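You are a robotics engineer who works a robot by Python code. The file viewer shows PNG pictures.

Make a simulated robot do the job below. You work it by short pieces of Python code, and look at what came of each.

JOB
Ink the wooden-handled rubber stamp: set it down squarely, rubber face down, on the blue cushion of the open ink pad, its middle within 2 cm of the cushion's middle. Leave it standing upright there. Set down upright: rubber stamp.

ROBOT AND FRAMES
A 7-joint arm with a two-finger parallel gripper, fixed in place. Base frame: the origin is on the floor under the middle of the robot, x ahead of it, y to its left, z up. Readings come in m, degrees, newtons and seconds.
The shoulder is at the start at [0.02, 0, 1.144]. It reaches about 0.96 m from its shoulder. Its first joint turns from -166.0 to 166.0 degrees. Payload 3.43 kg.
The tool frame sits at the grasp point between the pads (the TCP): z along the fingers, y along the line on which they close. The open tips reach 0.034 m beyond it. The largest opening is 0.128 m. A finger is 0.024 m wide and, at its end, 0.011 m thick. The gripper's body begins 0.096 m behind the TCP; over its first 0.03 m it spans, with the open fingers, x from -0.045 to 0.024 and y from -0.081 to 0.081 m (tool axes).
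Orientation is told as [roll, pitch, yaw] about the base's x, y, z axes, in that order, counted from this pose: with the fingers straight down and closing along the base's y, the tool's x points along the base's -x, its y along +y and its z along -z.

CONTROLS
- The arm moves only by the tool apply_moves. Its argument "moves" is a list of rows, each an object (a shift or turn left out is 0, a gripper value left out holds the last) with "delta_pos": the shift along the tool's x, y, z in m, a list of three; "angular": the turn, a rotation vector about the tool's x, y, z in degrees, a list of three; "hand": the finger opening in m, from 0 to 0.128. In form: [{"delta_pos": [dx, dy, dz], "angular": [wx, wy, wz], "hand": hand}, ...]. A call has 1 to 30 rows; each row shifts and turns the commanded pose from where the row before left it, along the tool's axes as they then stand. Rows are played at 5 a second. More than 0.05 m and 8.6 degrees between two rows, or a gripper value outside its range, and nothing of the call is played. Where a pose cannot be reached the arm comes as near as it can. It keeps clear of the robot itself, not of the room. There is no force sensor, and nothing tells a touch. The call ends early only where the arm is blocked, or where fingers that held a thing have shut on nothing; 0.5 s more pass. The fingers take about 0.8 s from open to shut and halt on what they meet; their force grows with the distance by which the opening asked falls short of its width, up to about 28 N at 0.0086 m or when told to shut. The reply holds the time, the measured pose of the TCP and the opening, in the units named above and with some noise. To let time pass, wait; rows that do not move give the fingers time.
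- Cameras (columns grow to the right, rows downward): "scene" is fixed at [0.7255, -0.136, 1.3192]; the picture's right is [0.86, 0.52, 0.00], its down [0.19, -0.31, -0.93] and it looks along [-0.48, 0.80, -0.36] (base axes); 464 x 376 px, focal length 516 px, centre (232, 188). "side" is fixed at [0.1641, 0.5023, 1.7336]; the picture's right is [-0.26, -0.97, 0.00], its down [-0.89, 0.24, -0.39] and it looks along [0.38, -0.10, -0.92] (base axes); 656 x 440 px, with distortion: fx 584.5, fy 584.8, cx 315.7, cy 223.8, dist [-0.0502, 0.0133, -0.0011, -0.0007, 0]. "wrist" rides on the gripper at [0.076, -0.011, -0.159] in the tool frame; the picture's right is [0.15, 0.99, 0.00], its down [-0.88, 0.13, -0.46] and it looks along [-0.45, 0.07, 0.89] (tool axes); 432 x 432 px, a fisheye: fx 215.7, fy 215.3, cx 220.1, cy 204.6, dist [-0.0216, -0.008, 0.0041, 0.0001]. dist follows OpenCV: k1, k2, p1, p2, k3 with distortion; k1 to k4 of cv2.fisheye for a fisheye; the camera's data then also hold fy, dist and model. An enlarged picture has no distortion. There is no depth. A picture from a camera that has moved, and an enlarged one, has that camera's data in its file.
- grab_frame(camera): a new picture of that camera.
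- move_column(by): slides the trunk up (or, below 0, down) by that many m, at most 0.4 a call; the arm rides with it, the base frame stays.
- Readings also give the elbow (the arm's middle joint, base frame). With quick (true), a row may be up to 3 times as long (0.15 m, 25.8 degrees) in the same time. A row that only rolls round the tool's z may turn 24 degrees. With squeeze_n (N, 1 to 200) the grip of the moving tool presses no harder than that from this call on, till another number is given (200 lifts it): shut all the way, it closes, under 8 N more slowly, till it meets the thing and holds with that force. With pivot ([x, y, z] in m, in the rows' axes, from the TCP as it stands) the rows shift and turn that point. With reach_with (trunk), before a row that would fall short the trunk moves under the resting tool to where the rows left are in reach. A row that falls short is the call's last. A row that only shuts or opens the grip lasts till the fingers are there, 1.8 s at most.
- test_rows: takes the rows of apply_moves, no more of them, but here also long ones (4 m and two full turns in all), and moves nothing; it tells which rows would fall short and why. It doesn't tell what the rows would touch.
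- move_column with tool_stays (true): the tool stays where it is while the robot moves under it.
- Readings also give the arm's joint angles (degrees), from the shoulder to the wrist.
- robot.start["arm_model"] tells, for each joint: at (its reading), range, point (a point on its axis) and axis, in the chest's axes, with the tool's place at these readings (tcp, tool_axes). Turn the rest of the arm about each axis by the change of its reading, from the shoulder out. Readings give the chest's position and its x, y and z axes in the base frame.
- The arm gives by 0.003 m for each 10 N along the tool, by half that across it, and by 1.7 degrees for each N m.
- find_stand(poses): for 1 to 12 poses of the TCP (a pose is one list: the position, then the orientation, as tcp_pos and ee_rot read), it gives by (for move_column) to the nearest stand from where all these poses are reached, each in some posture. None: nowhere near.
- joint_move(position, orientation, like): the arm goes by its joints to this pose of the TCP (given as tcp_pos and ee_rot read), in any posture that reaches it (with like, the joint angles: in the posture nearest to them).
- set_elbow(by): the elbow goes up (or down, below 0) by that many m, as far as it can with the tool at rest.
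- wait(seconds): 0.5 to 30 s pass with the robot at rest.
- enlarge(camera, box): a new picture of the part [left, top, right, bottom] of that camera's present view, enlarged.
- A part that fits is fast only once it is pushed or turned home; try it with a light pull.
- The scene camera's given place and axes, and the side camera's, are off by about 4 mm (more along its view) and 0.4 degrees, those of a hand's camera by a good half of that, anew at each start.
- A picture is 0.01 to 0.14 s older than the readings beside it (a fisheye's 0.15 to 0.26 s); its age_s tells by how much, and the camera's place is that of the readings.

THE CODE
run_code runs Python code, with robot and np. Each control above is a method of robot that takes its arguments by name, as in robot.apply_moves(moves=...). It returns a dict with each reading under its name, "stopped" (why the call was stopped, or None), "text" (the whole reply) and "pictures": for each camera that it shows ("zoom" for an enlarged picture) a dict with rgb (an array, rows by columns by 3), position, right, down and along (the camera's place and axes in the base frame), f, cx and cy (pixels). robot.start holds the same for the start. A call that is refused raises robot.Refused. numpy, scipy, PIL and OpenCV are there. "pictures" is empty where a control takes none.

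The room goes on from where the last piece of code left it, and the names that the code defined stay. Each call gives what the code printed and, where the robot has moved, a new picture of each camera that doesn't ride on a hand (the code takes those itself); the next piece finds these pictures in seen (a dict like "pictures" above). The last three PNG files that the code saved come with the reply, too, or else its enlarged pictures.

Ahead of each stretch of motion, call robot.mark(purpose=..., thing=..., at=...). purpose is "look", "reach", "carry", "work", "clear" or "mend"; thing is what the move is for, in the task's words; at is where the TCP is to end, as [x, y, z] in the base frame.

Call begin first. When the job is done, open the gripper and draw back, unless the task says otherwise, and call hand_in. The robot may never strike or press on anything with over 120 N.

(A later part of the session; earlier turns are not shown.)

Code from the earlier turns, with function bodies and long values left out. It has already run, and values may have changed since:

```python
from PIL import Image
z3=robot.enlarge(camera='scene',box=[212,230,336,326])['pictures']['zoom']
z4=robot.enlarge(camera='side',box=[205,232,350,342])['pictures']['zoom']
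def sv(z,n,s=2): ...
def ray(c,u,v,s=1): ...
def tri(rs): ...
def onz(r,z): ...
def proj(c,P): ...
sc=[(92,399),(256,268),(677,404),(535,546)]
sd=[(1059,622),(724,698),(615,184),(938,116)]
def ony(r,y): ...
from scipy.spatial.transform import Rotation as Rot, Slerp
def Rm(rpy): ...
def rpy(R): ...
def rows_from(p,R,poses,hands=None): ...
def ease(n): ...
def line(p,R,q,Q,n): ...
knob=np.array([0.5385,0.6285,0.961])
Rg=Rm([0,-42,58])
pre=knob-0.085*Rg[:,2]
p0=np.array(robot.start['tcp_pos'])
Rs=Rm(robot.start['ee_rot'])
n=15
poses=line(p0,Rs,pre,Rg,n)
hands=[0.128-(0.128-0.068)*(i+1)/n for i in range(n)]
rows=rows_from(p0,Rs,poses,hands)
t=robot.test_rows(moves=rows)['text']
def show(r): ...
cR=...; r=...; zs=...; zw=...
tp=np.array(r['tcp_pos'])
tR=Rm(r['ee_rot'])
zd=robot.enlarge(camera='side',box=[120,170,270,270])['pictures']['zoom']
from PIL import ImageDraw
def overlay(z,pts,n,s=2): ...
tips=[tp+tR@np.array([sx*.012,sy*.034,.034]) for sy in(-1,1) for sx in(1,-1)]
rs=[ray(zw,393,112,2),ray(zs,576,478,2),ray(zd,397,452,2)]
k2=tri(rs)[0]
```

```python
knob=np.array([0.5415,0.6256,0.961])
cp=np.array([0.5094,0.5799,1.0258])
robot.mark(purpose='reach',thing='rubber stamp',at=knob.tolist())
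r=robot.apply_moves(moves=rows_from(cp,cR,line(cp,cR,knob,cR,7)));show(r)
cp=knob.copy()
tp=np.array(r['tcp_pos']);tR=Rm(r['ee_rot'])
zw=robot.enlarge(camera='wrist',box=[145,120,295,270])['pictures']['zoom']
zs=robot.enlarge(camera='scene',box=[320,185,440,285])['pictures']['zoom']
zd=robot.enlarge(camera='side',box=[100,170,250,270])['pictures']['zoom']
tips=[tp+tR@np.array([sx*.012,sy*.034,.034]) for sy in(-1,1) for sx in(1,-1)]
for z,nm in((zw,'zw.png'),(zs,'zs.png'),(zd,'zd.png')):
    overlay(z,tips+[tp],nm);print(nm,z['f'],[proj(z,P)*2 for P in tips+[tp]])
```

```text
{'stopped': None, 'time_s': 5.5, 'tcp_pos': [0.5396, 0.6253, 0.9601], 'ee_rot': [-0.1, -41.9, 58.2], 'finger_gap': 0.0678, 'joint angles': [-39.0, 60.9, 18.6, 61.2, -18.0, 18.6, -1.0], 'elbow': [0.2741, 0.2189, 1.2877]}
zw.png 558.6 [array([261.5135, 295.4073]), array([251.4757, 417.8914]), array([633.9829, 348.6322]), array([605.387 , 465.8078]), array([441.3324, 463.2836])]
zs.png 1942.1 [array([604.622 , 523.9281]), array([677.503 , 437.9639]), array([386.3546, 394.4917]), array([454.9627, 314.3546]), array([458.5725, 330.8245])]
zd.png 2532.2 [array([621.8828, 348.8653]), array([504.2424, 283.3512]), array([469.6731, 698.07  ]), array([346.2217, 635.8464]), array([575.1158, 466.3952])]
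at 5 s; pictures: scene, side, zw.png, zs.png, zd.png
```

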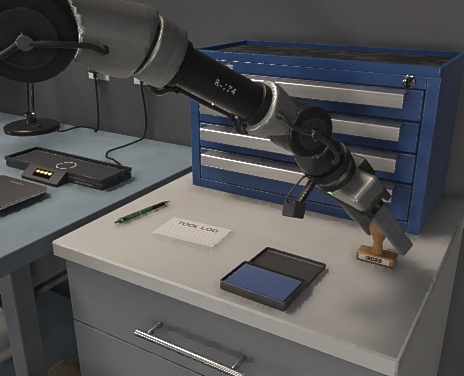

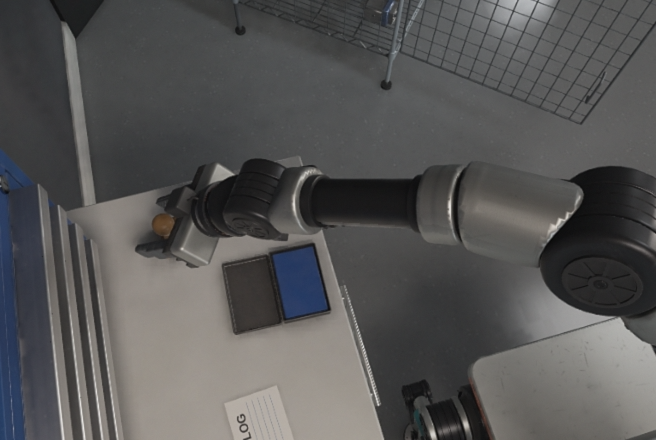

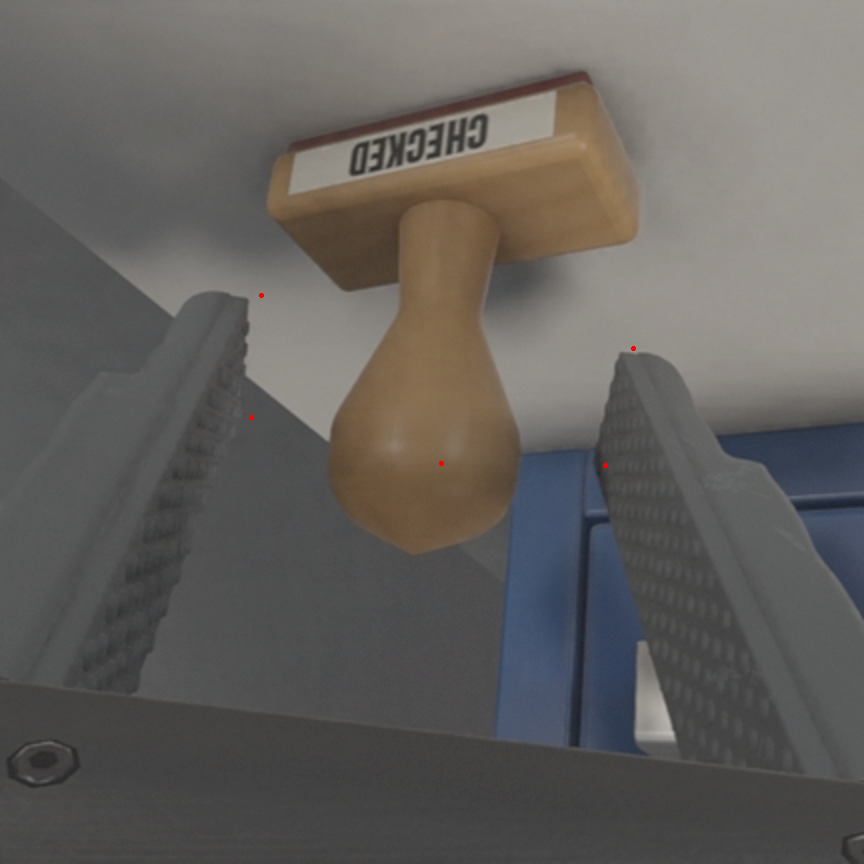

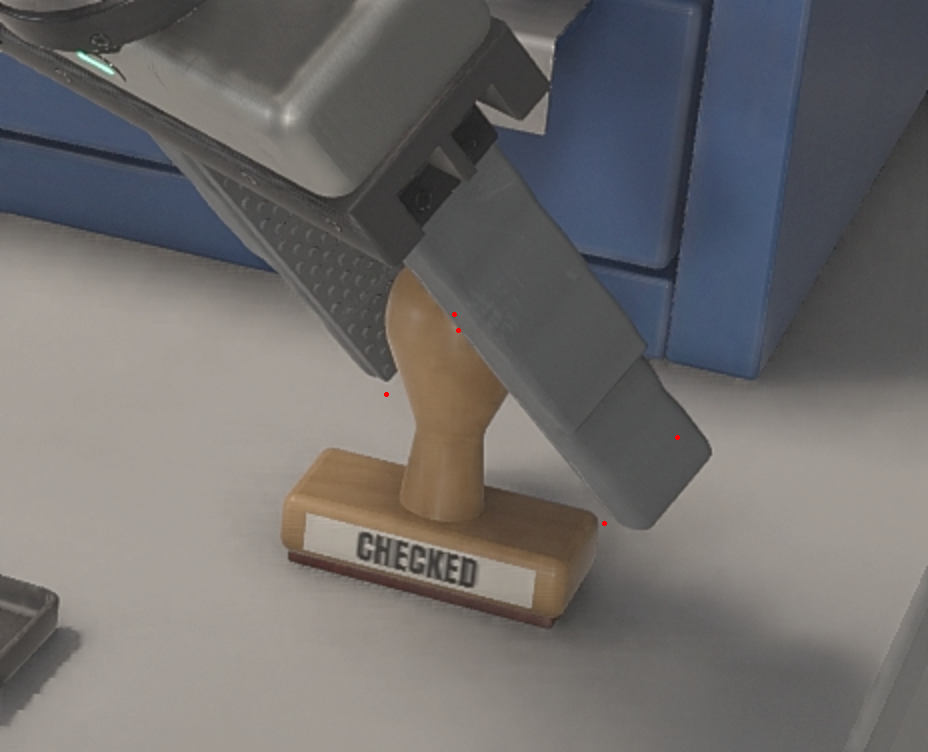

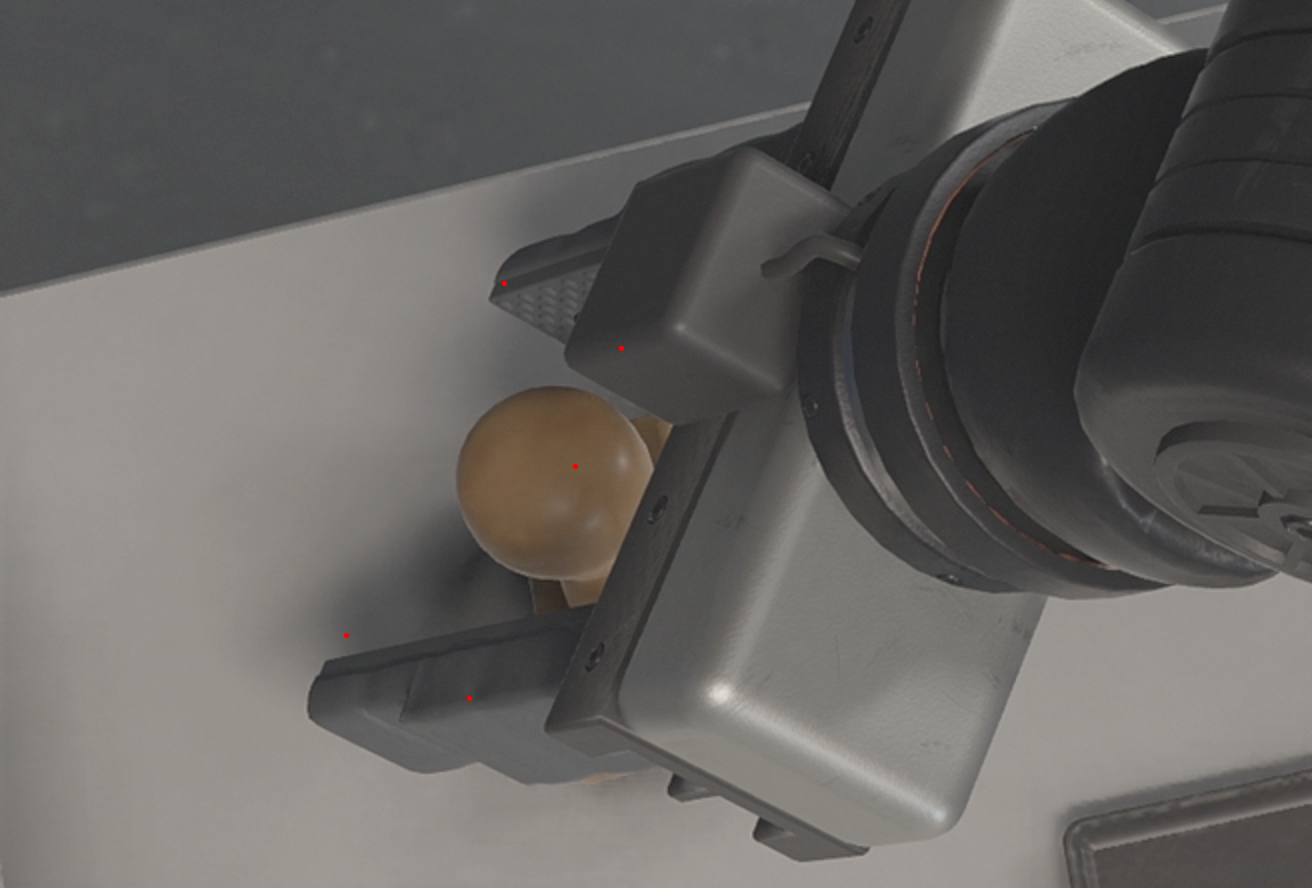

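```python
zw0=zw
r=robot.apply_moves(moves=[{'hand':0.0}],squeeze_n=18);show(r)
zw1=robot.enlarge(camera='wrist',box=[145,120,295,270])['pictures']['zoom']
zs1=robot.enlarge(camera='scene',box=[320,185,440,285])['pictures']['zoom']
overlay(zw1,[],'zw.png');overlay(zs1,[],'zs.png')
rg=r
```

```text
{'stopped': None, 'time_s': 7.3, 'tcp_pos': [0.5396, 0.6254, 0.9601], 'ee_rot': [-0.1, -42.0, 58.2], 'finger_gap': 0.0302, 'joint angles': [-39.0, 60.9, 18.6, 61.2, -18.0, 18.5, -1.0], 'elbow': [0.2741, 0.2189, 1.2877]}
at 7 s; pictures: scene, side, zw.png, zs.png
```

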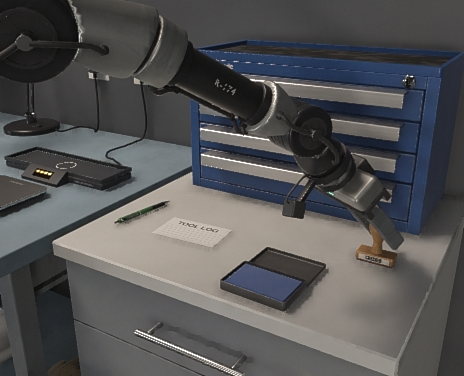

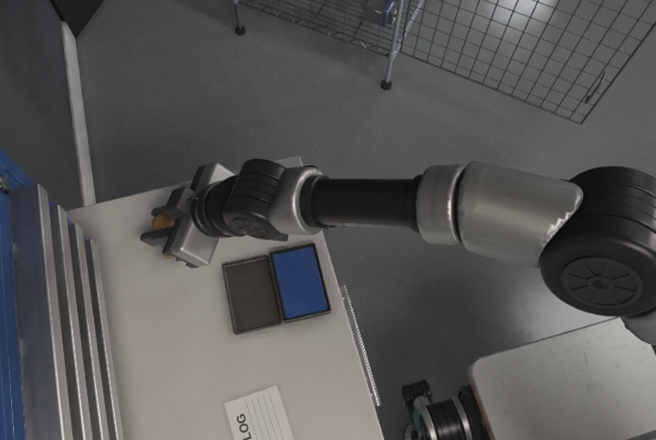

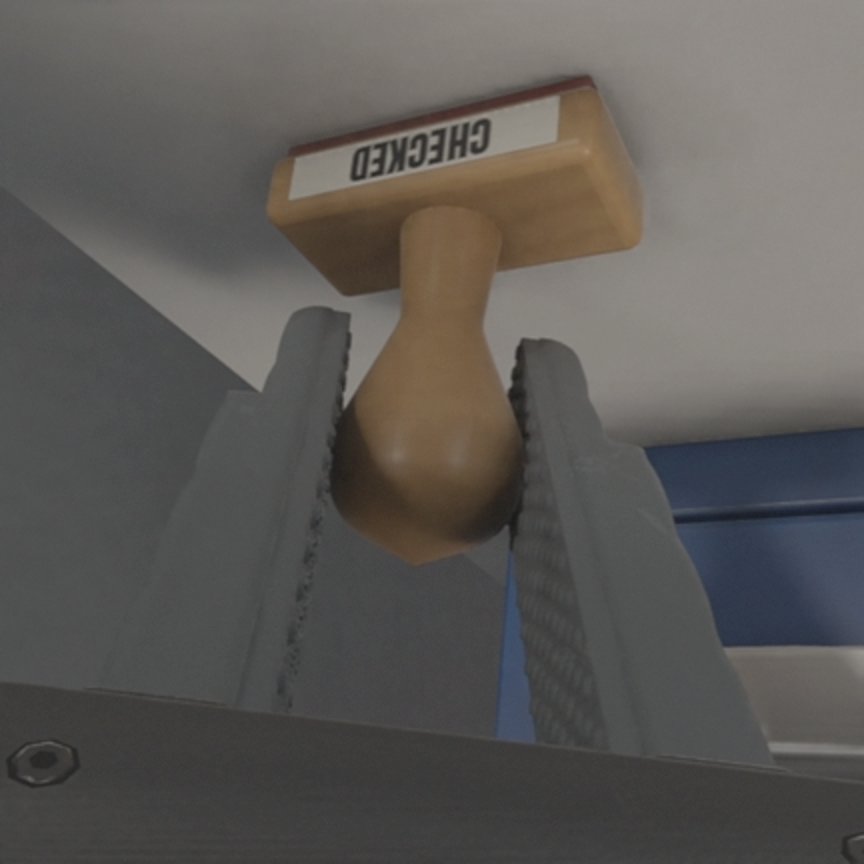

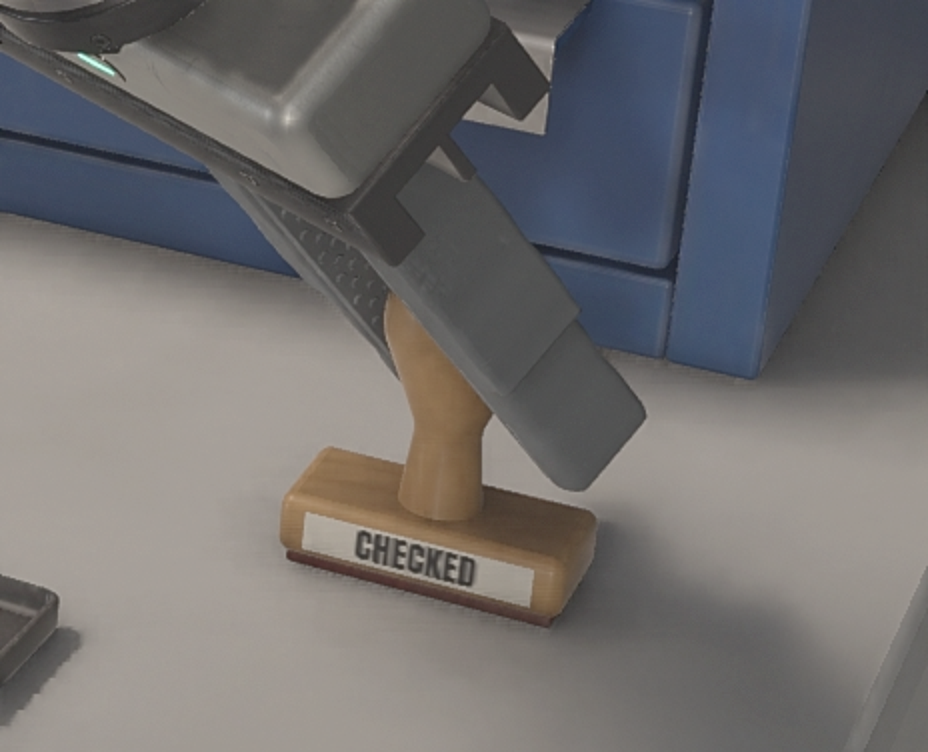

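```python
place=cp+np.array([-0.1196,-0.1706,0.0117]);Rp=Rm([0,-42,56])
above=place+[0,0,0.015]
def bez(P,s):
    P=[np.array(p,float) for p in P]
    while len(P)>1: P=[a+(b-a)*s for a,b in zip(P,P[1:])]
    return P[0]
n=16
ctrl=[cp,cp+[0,0,.05],cp+[0,0,.075],above+[0,0,.05],above+[0,0,.03],above]
sl=Slerp([0,1],Rot.from_matrix([cR,Rp]))
ts=0.5*ease(n)+0.5*np.arange(1,n+1)/n
poses=[(bez(ctrl,s),sl(s).as_matrix()) for s in ts]
rows=rows_from(cp,cR,poses)
print(np.array([p for p,_ in poses]))
robot.mark(purpose='carry',thing='rubber stamp',at=place.tolist())
r=robot.apply_moves(moves=rows);show(r)
cp,cR=above.copy(),Rp.copy()
zw2=robot.enlarge(camera='wrist',box=[145,120,295,270])['pictures']['zoom']
zw3=robot.enlarge(camera='wrist',box=[135,70,315,250])['pictures']['zoom']
zs2=robot.enlarge(camera='scene',box=[205,222,329,322])['pictures']['zoom']
overlay(zw2,[],'zw.png');overlay(zw3,[],'zw3.png');overlay(zs2,[],'zs.png')
```

```text
[[0.5414 0.6255 0.9699]
 [0.5409 0.6247 0.9802]
 [0.5389 0.6219 0.9911]
 [0.5343 0.6153 1.0016]
 [0.5262 0.6037 1.0109]
 [0.5142 0.5866 1.0183]
 [0.4989 0.5648 1.0234]
 [0.4817 0.5403 1.0259]
 [0.4645 0.5158 1.0259]
 [0.4492 0.494  1.0234]
 [0.4372 0.4769 1.019 ]
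 [0.4291 0.4653 1.0131]
 [0.4245 0.4587 1.0064]
 [0.4225 0.4559 0.9995]
 [0.422  0.4551 0.9931]
 [0.4219 0.455  0.9877]]
{'stopped': None, 'time_s': 11.0, 'tcp_pos': [0.422, 0.4562, 0.9884], 'ee_rot': [0.3, -42.1, 55.9], 'finger_gap': 0.0301, 'joint angles': [-34.5, 30.2, 13.6, 115.1, -14.1, -6.1, 2.3], 'elbow': [0.1883, 0.1285, 1.4377]}
at 11 s; pictures: scene, side, zw.png, zw3.png, zs.png
```

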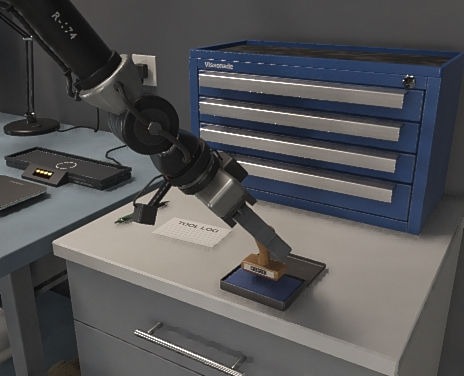

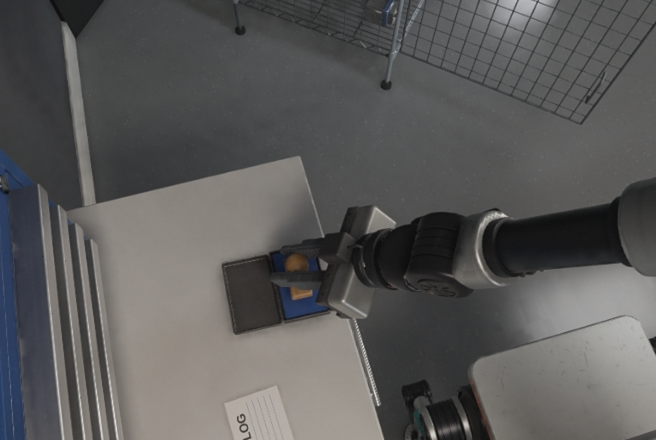

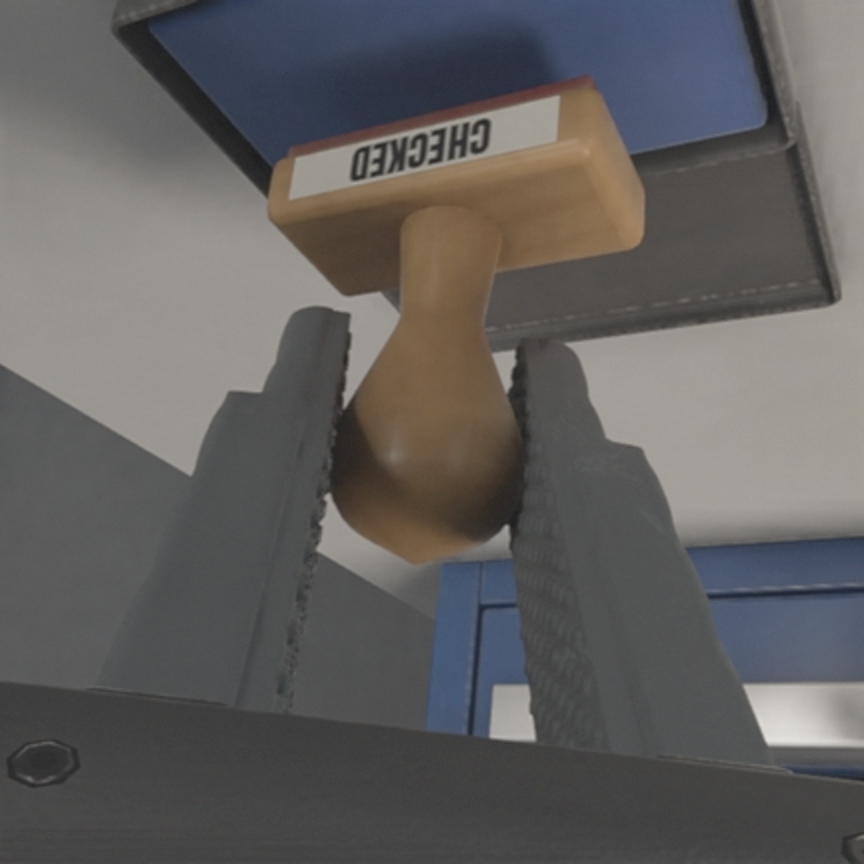

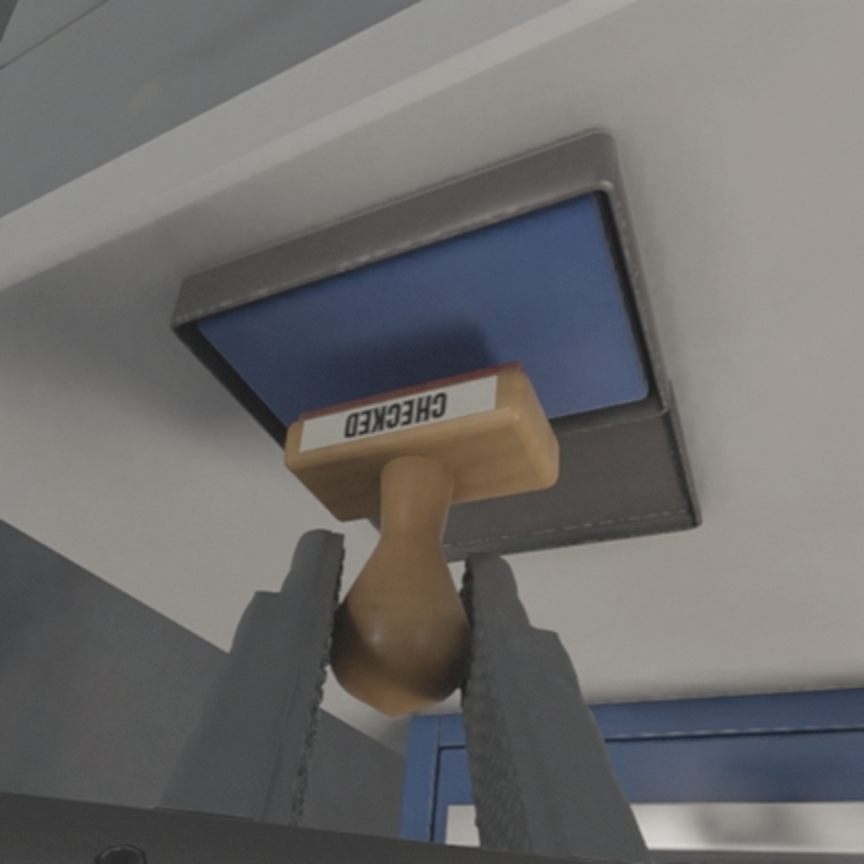

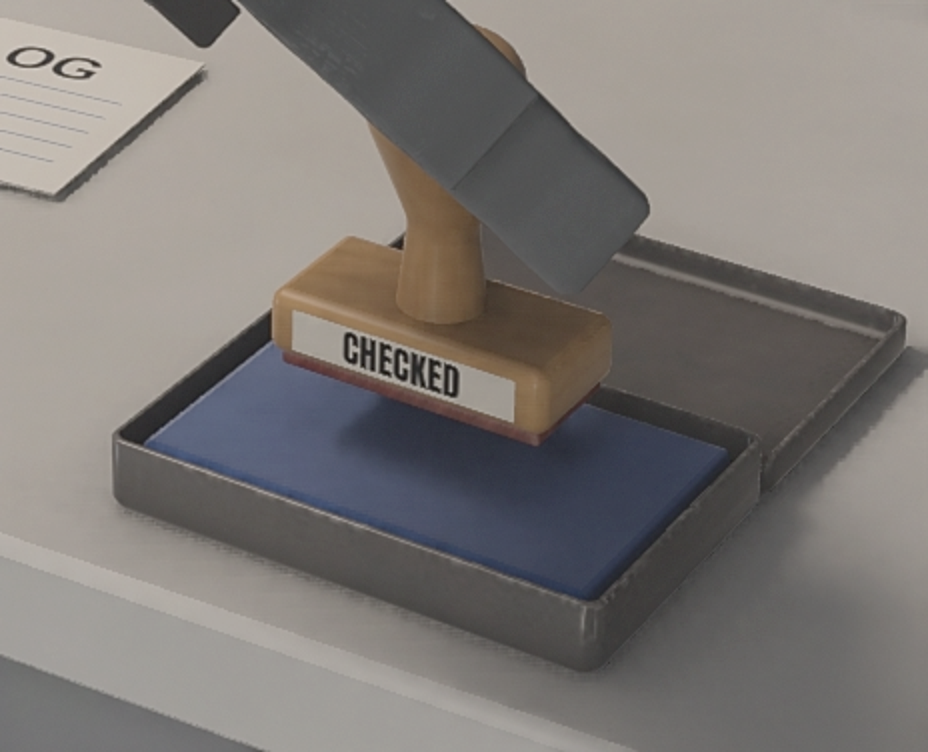

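```python
a=tri([ray(zs2,283,362,2),ray(zw3,519,362,2)]);b=tri([ray(zs2,537,446,2),ray(zw3,300,414,2)])
A=tri([ray(zs2,143,443,2),ray(zw3,594,193,2)]);D=tri([ray(zs2,586,589,2),ray(zw3,197,324,2)])
B=tri([ray(z3,256,268,2),ray(zw3,648,399,2)])
print(a,b,A,D,B,sep='\n')
cm=(B[0]+D[0])/2; e=(b[0]-a[0]);e/=np.linalg.norm(e);sm=(a[0]+b[0])/2+np.cross([0,0,1],e)*0.013
print(cm,sm,sm-cm,np.degrees(np.arctan2(e[1],e[0])),np.degrees(np.arctan2(*(D[0]-A[0])[[1,0]])))
```

```text
(array([0.3932, 0.4427, 0.9313]), [0.0002, 0.0002])
(array([0.4496, 0.4413, 0.9305]), [0.0005, 0.0005])
(array([0.3719, 0.4232, 0.9155]), [0.0011, 0.0011])
(array([0.4691, 0.4215, 0.9149]), [0.0021, 0.0021])
(array([0.3749, 0.4842, 0.9159]), [0.0011, 0.0011])
[0.422  0.4529 0.9154] [0.4217 0.455  0.9309] [-0.0003  0.0021  0.0155] -1.4519129510674509 -0.9952708476120015
at 11 s; pictures: none, as the robot has not moved
```

```python
tgt=cp+np.array([0,-0.0015,-0.0172])
robot.mark(purpose='carry',thing='rubber stamp',at=tgt.tolist())
r=robot.apply_moves(moves=rows_from(cp,cR,line(cp,cR,tgt,cR,5)));show(r)
cp=tgt.copy()
zw4=robot.enlarge(camera='wrist',box=[145,120,295,270])['pictures']['zoom']
zw5=robot.enlarge(camera='wrist',box=[135,70,315,250])['pictures']['zoom']
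zs3=robot.enlarge(camera='scene',box=[205,222,329,322])['pictures']['zoom']
overlay(zw4,[],'zw.png');overlay(zw5,[],'zw3.png');overlay(zs3,[],'zs.png')
```

```text
{'stopped': None, 'time_s': 12.3, 'tcp_pos': [0.4209, 0.4544, 0.9747], 'ee_rot': [0.1, -42.2, 55.7], 'finger_gap': 0.0301, 'joint angles': [-35.5, 31.9, 12.3, 115.4, -13.8, -8.4, 1.9], 'elbow': [0.1923, 0.1333, 1.4304]}
at 12 s; pictures: scene, side, zw.png, zw3.png, zs.png
```

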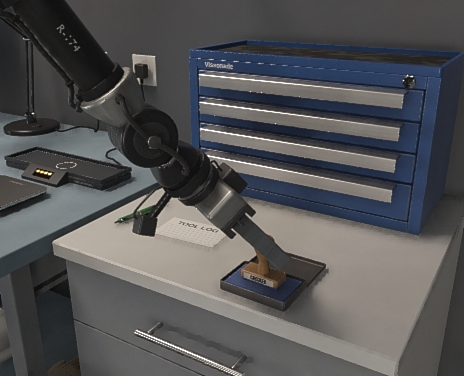

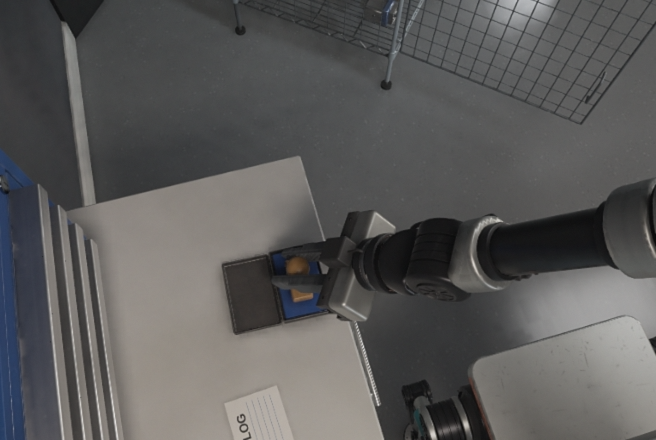

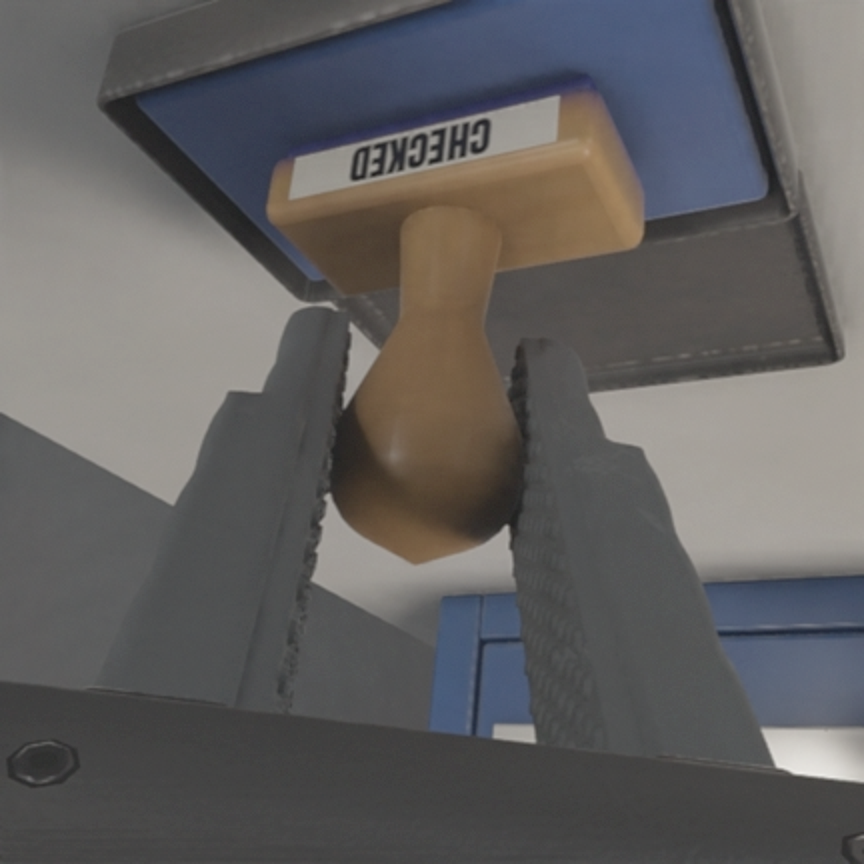

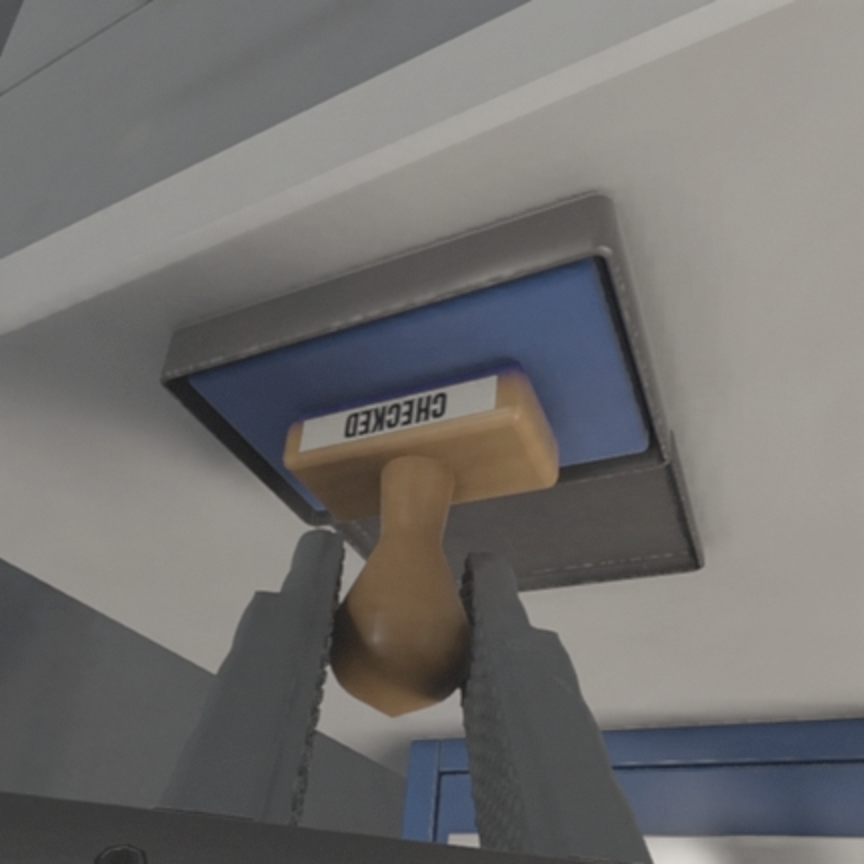

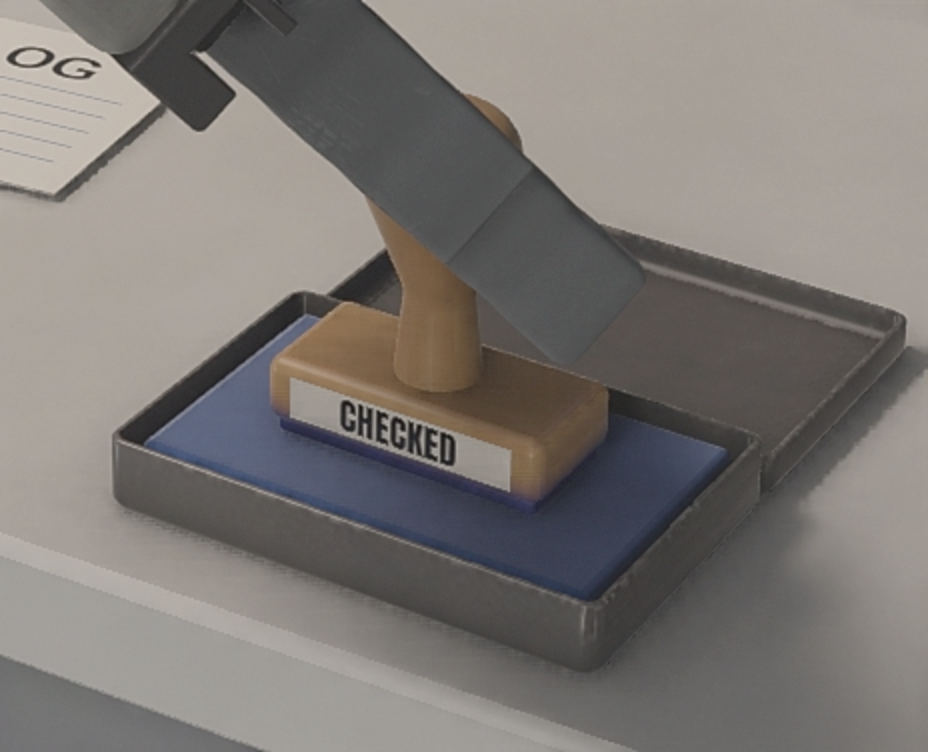

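```python
p1=cp+[0,0,0.002]
end=p1-0.10*cR[:,2]+[0,0,0.05]
robot.mark(purpose='clear',thing='rubber stamp',at=end.tolist())
poses=[(p1,cR),(p1,cR)]+[(bez([p1,p1-0.07*cR[:,2],end],s),cR) for s in ease(9)]
rows=rows_from(cp,cR,poses,[None,0.07]+[None]*9)
rows[1]={'hand':0.07}
r=robot.apply_moves(moves=rows);show(r)
cp=end.copy()
zs4=robot.enlarge(camera='scene',box=[205,222,329,322])['pictures']['zoom']
zw6=robot.enlarge(camera='wrist',box=[165,70,285,190])['pictures']['zoom']
zd4=robot.enlarge(camera='side',box=[205,232,350,342])['pictures']['zoom']
overlay(zs4,[],'zs.png');overlay(zw6,[],'zw.png');overlay(zd4,[],'zd.png')
```

```text
{'stopped': None, 'time_s': 15.1, 'tcp_pos': [0.3851, 0.3974, 1.0971], 'ee_rot': [0.1, -42.0, 56.1], 'finger_gap': 0.0701, 'joint angles': [1.1, 13.3, 49.1, 123.4, -14.5, 6.7, 1.3], 'elbow': [0.1259, 0.0277, 1.4888]}
at 15 s; pictures: scene, side, zs.png, zw.png, zd.png
```

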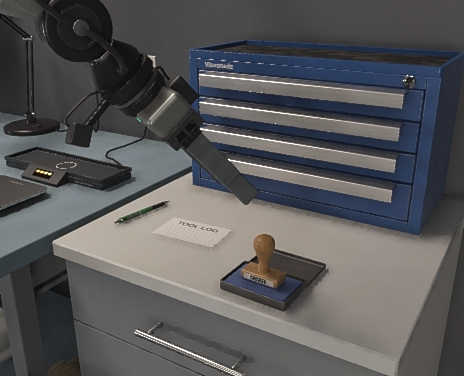

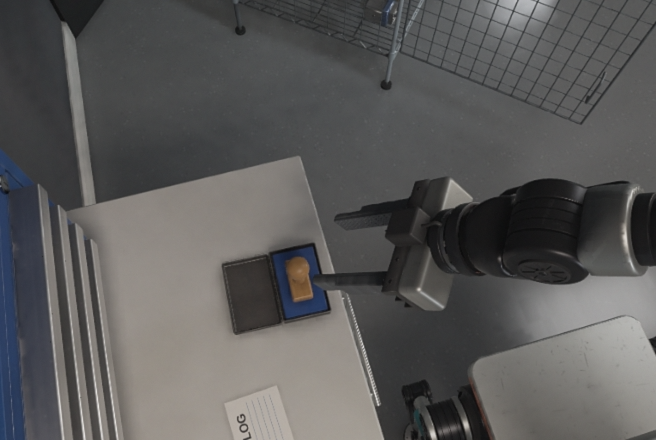

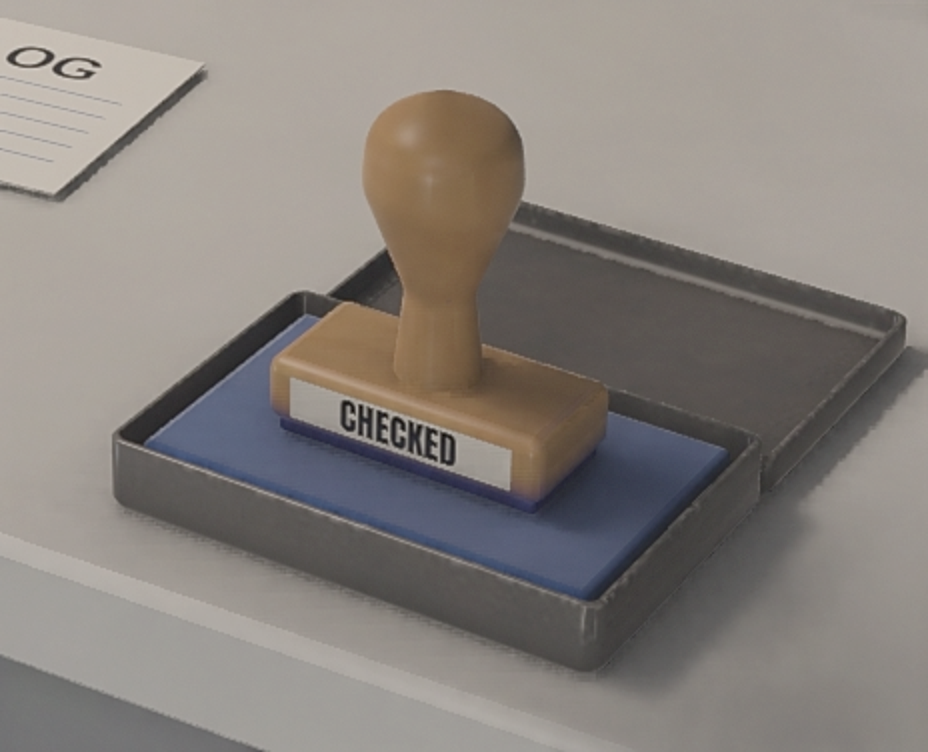

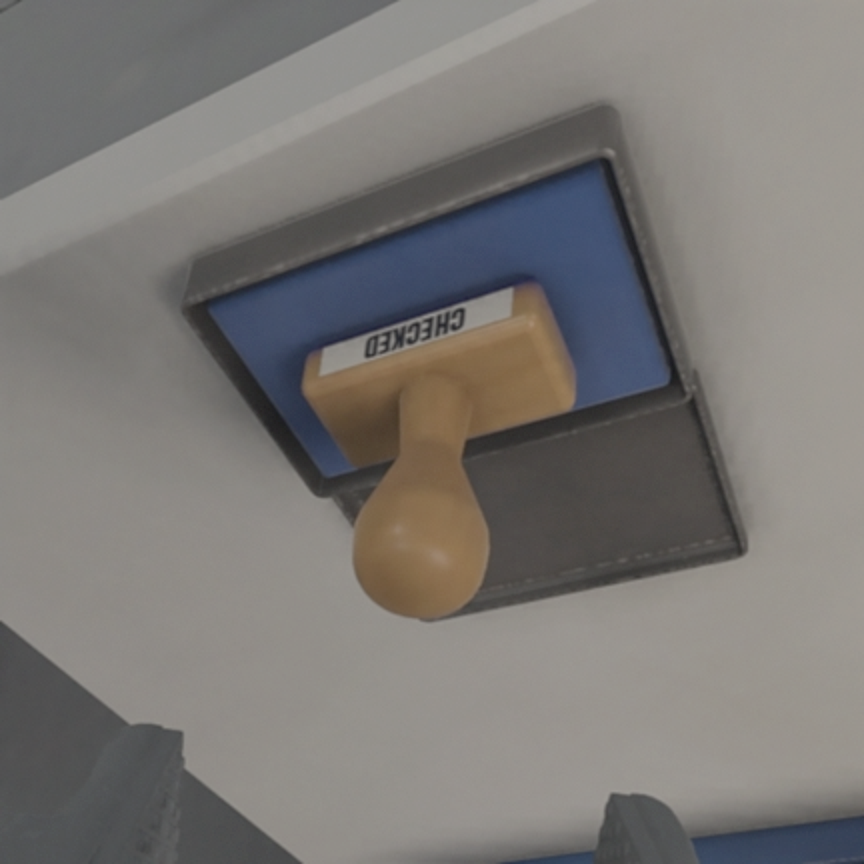

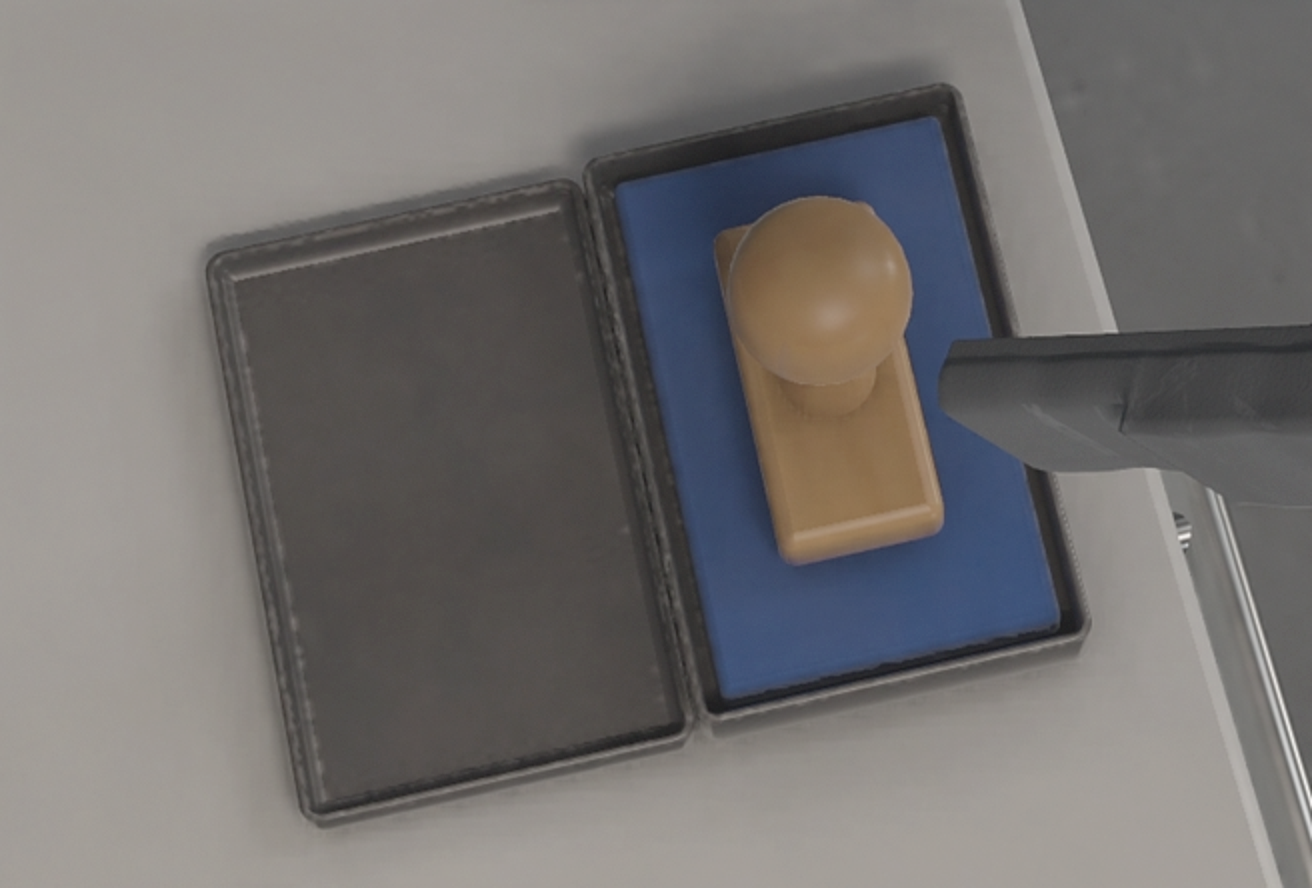

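```python
k=tri([ray(zs4,443,166,2),ray(zd4,821,290,2)])[0];nb=tri([ray(zs4,438,373,2),ray(zd4,828,369,2)])[0]
cm=np.mean([tri([ray(z3,*a,2),ray(z4,*b,2)])[0] for a,b in zip(sc,sd)],0)
print(k,nb,cm,np.linalg.norm((nb-cm)[:2]),np.degrees(np.arctan2(np.linalg.norm((k-nb)[:2]),(k-nb)[2])))
```

```text
[0.4187 0.4589 0.9742] [0.419  0.4588 0.9287] [0.4188 0.4587 0.9122] 0.00022816959026929987 0.47152680345650705
at 15 s; pictures: none, as the robot has not moved
```

Request:
hand_in()

```text
Handed in.
```

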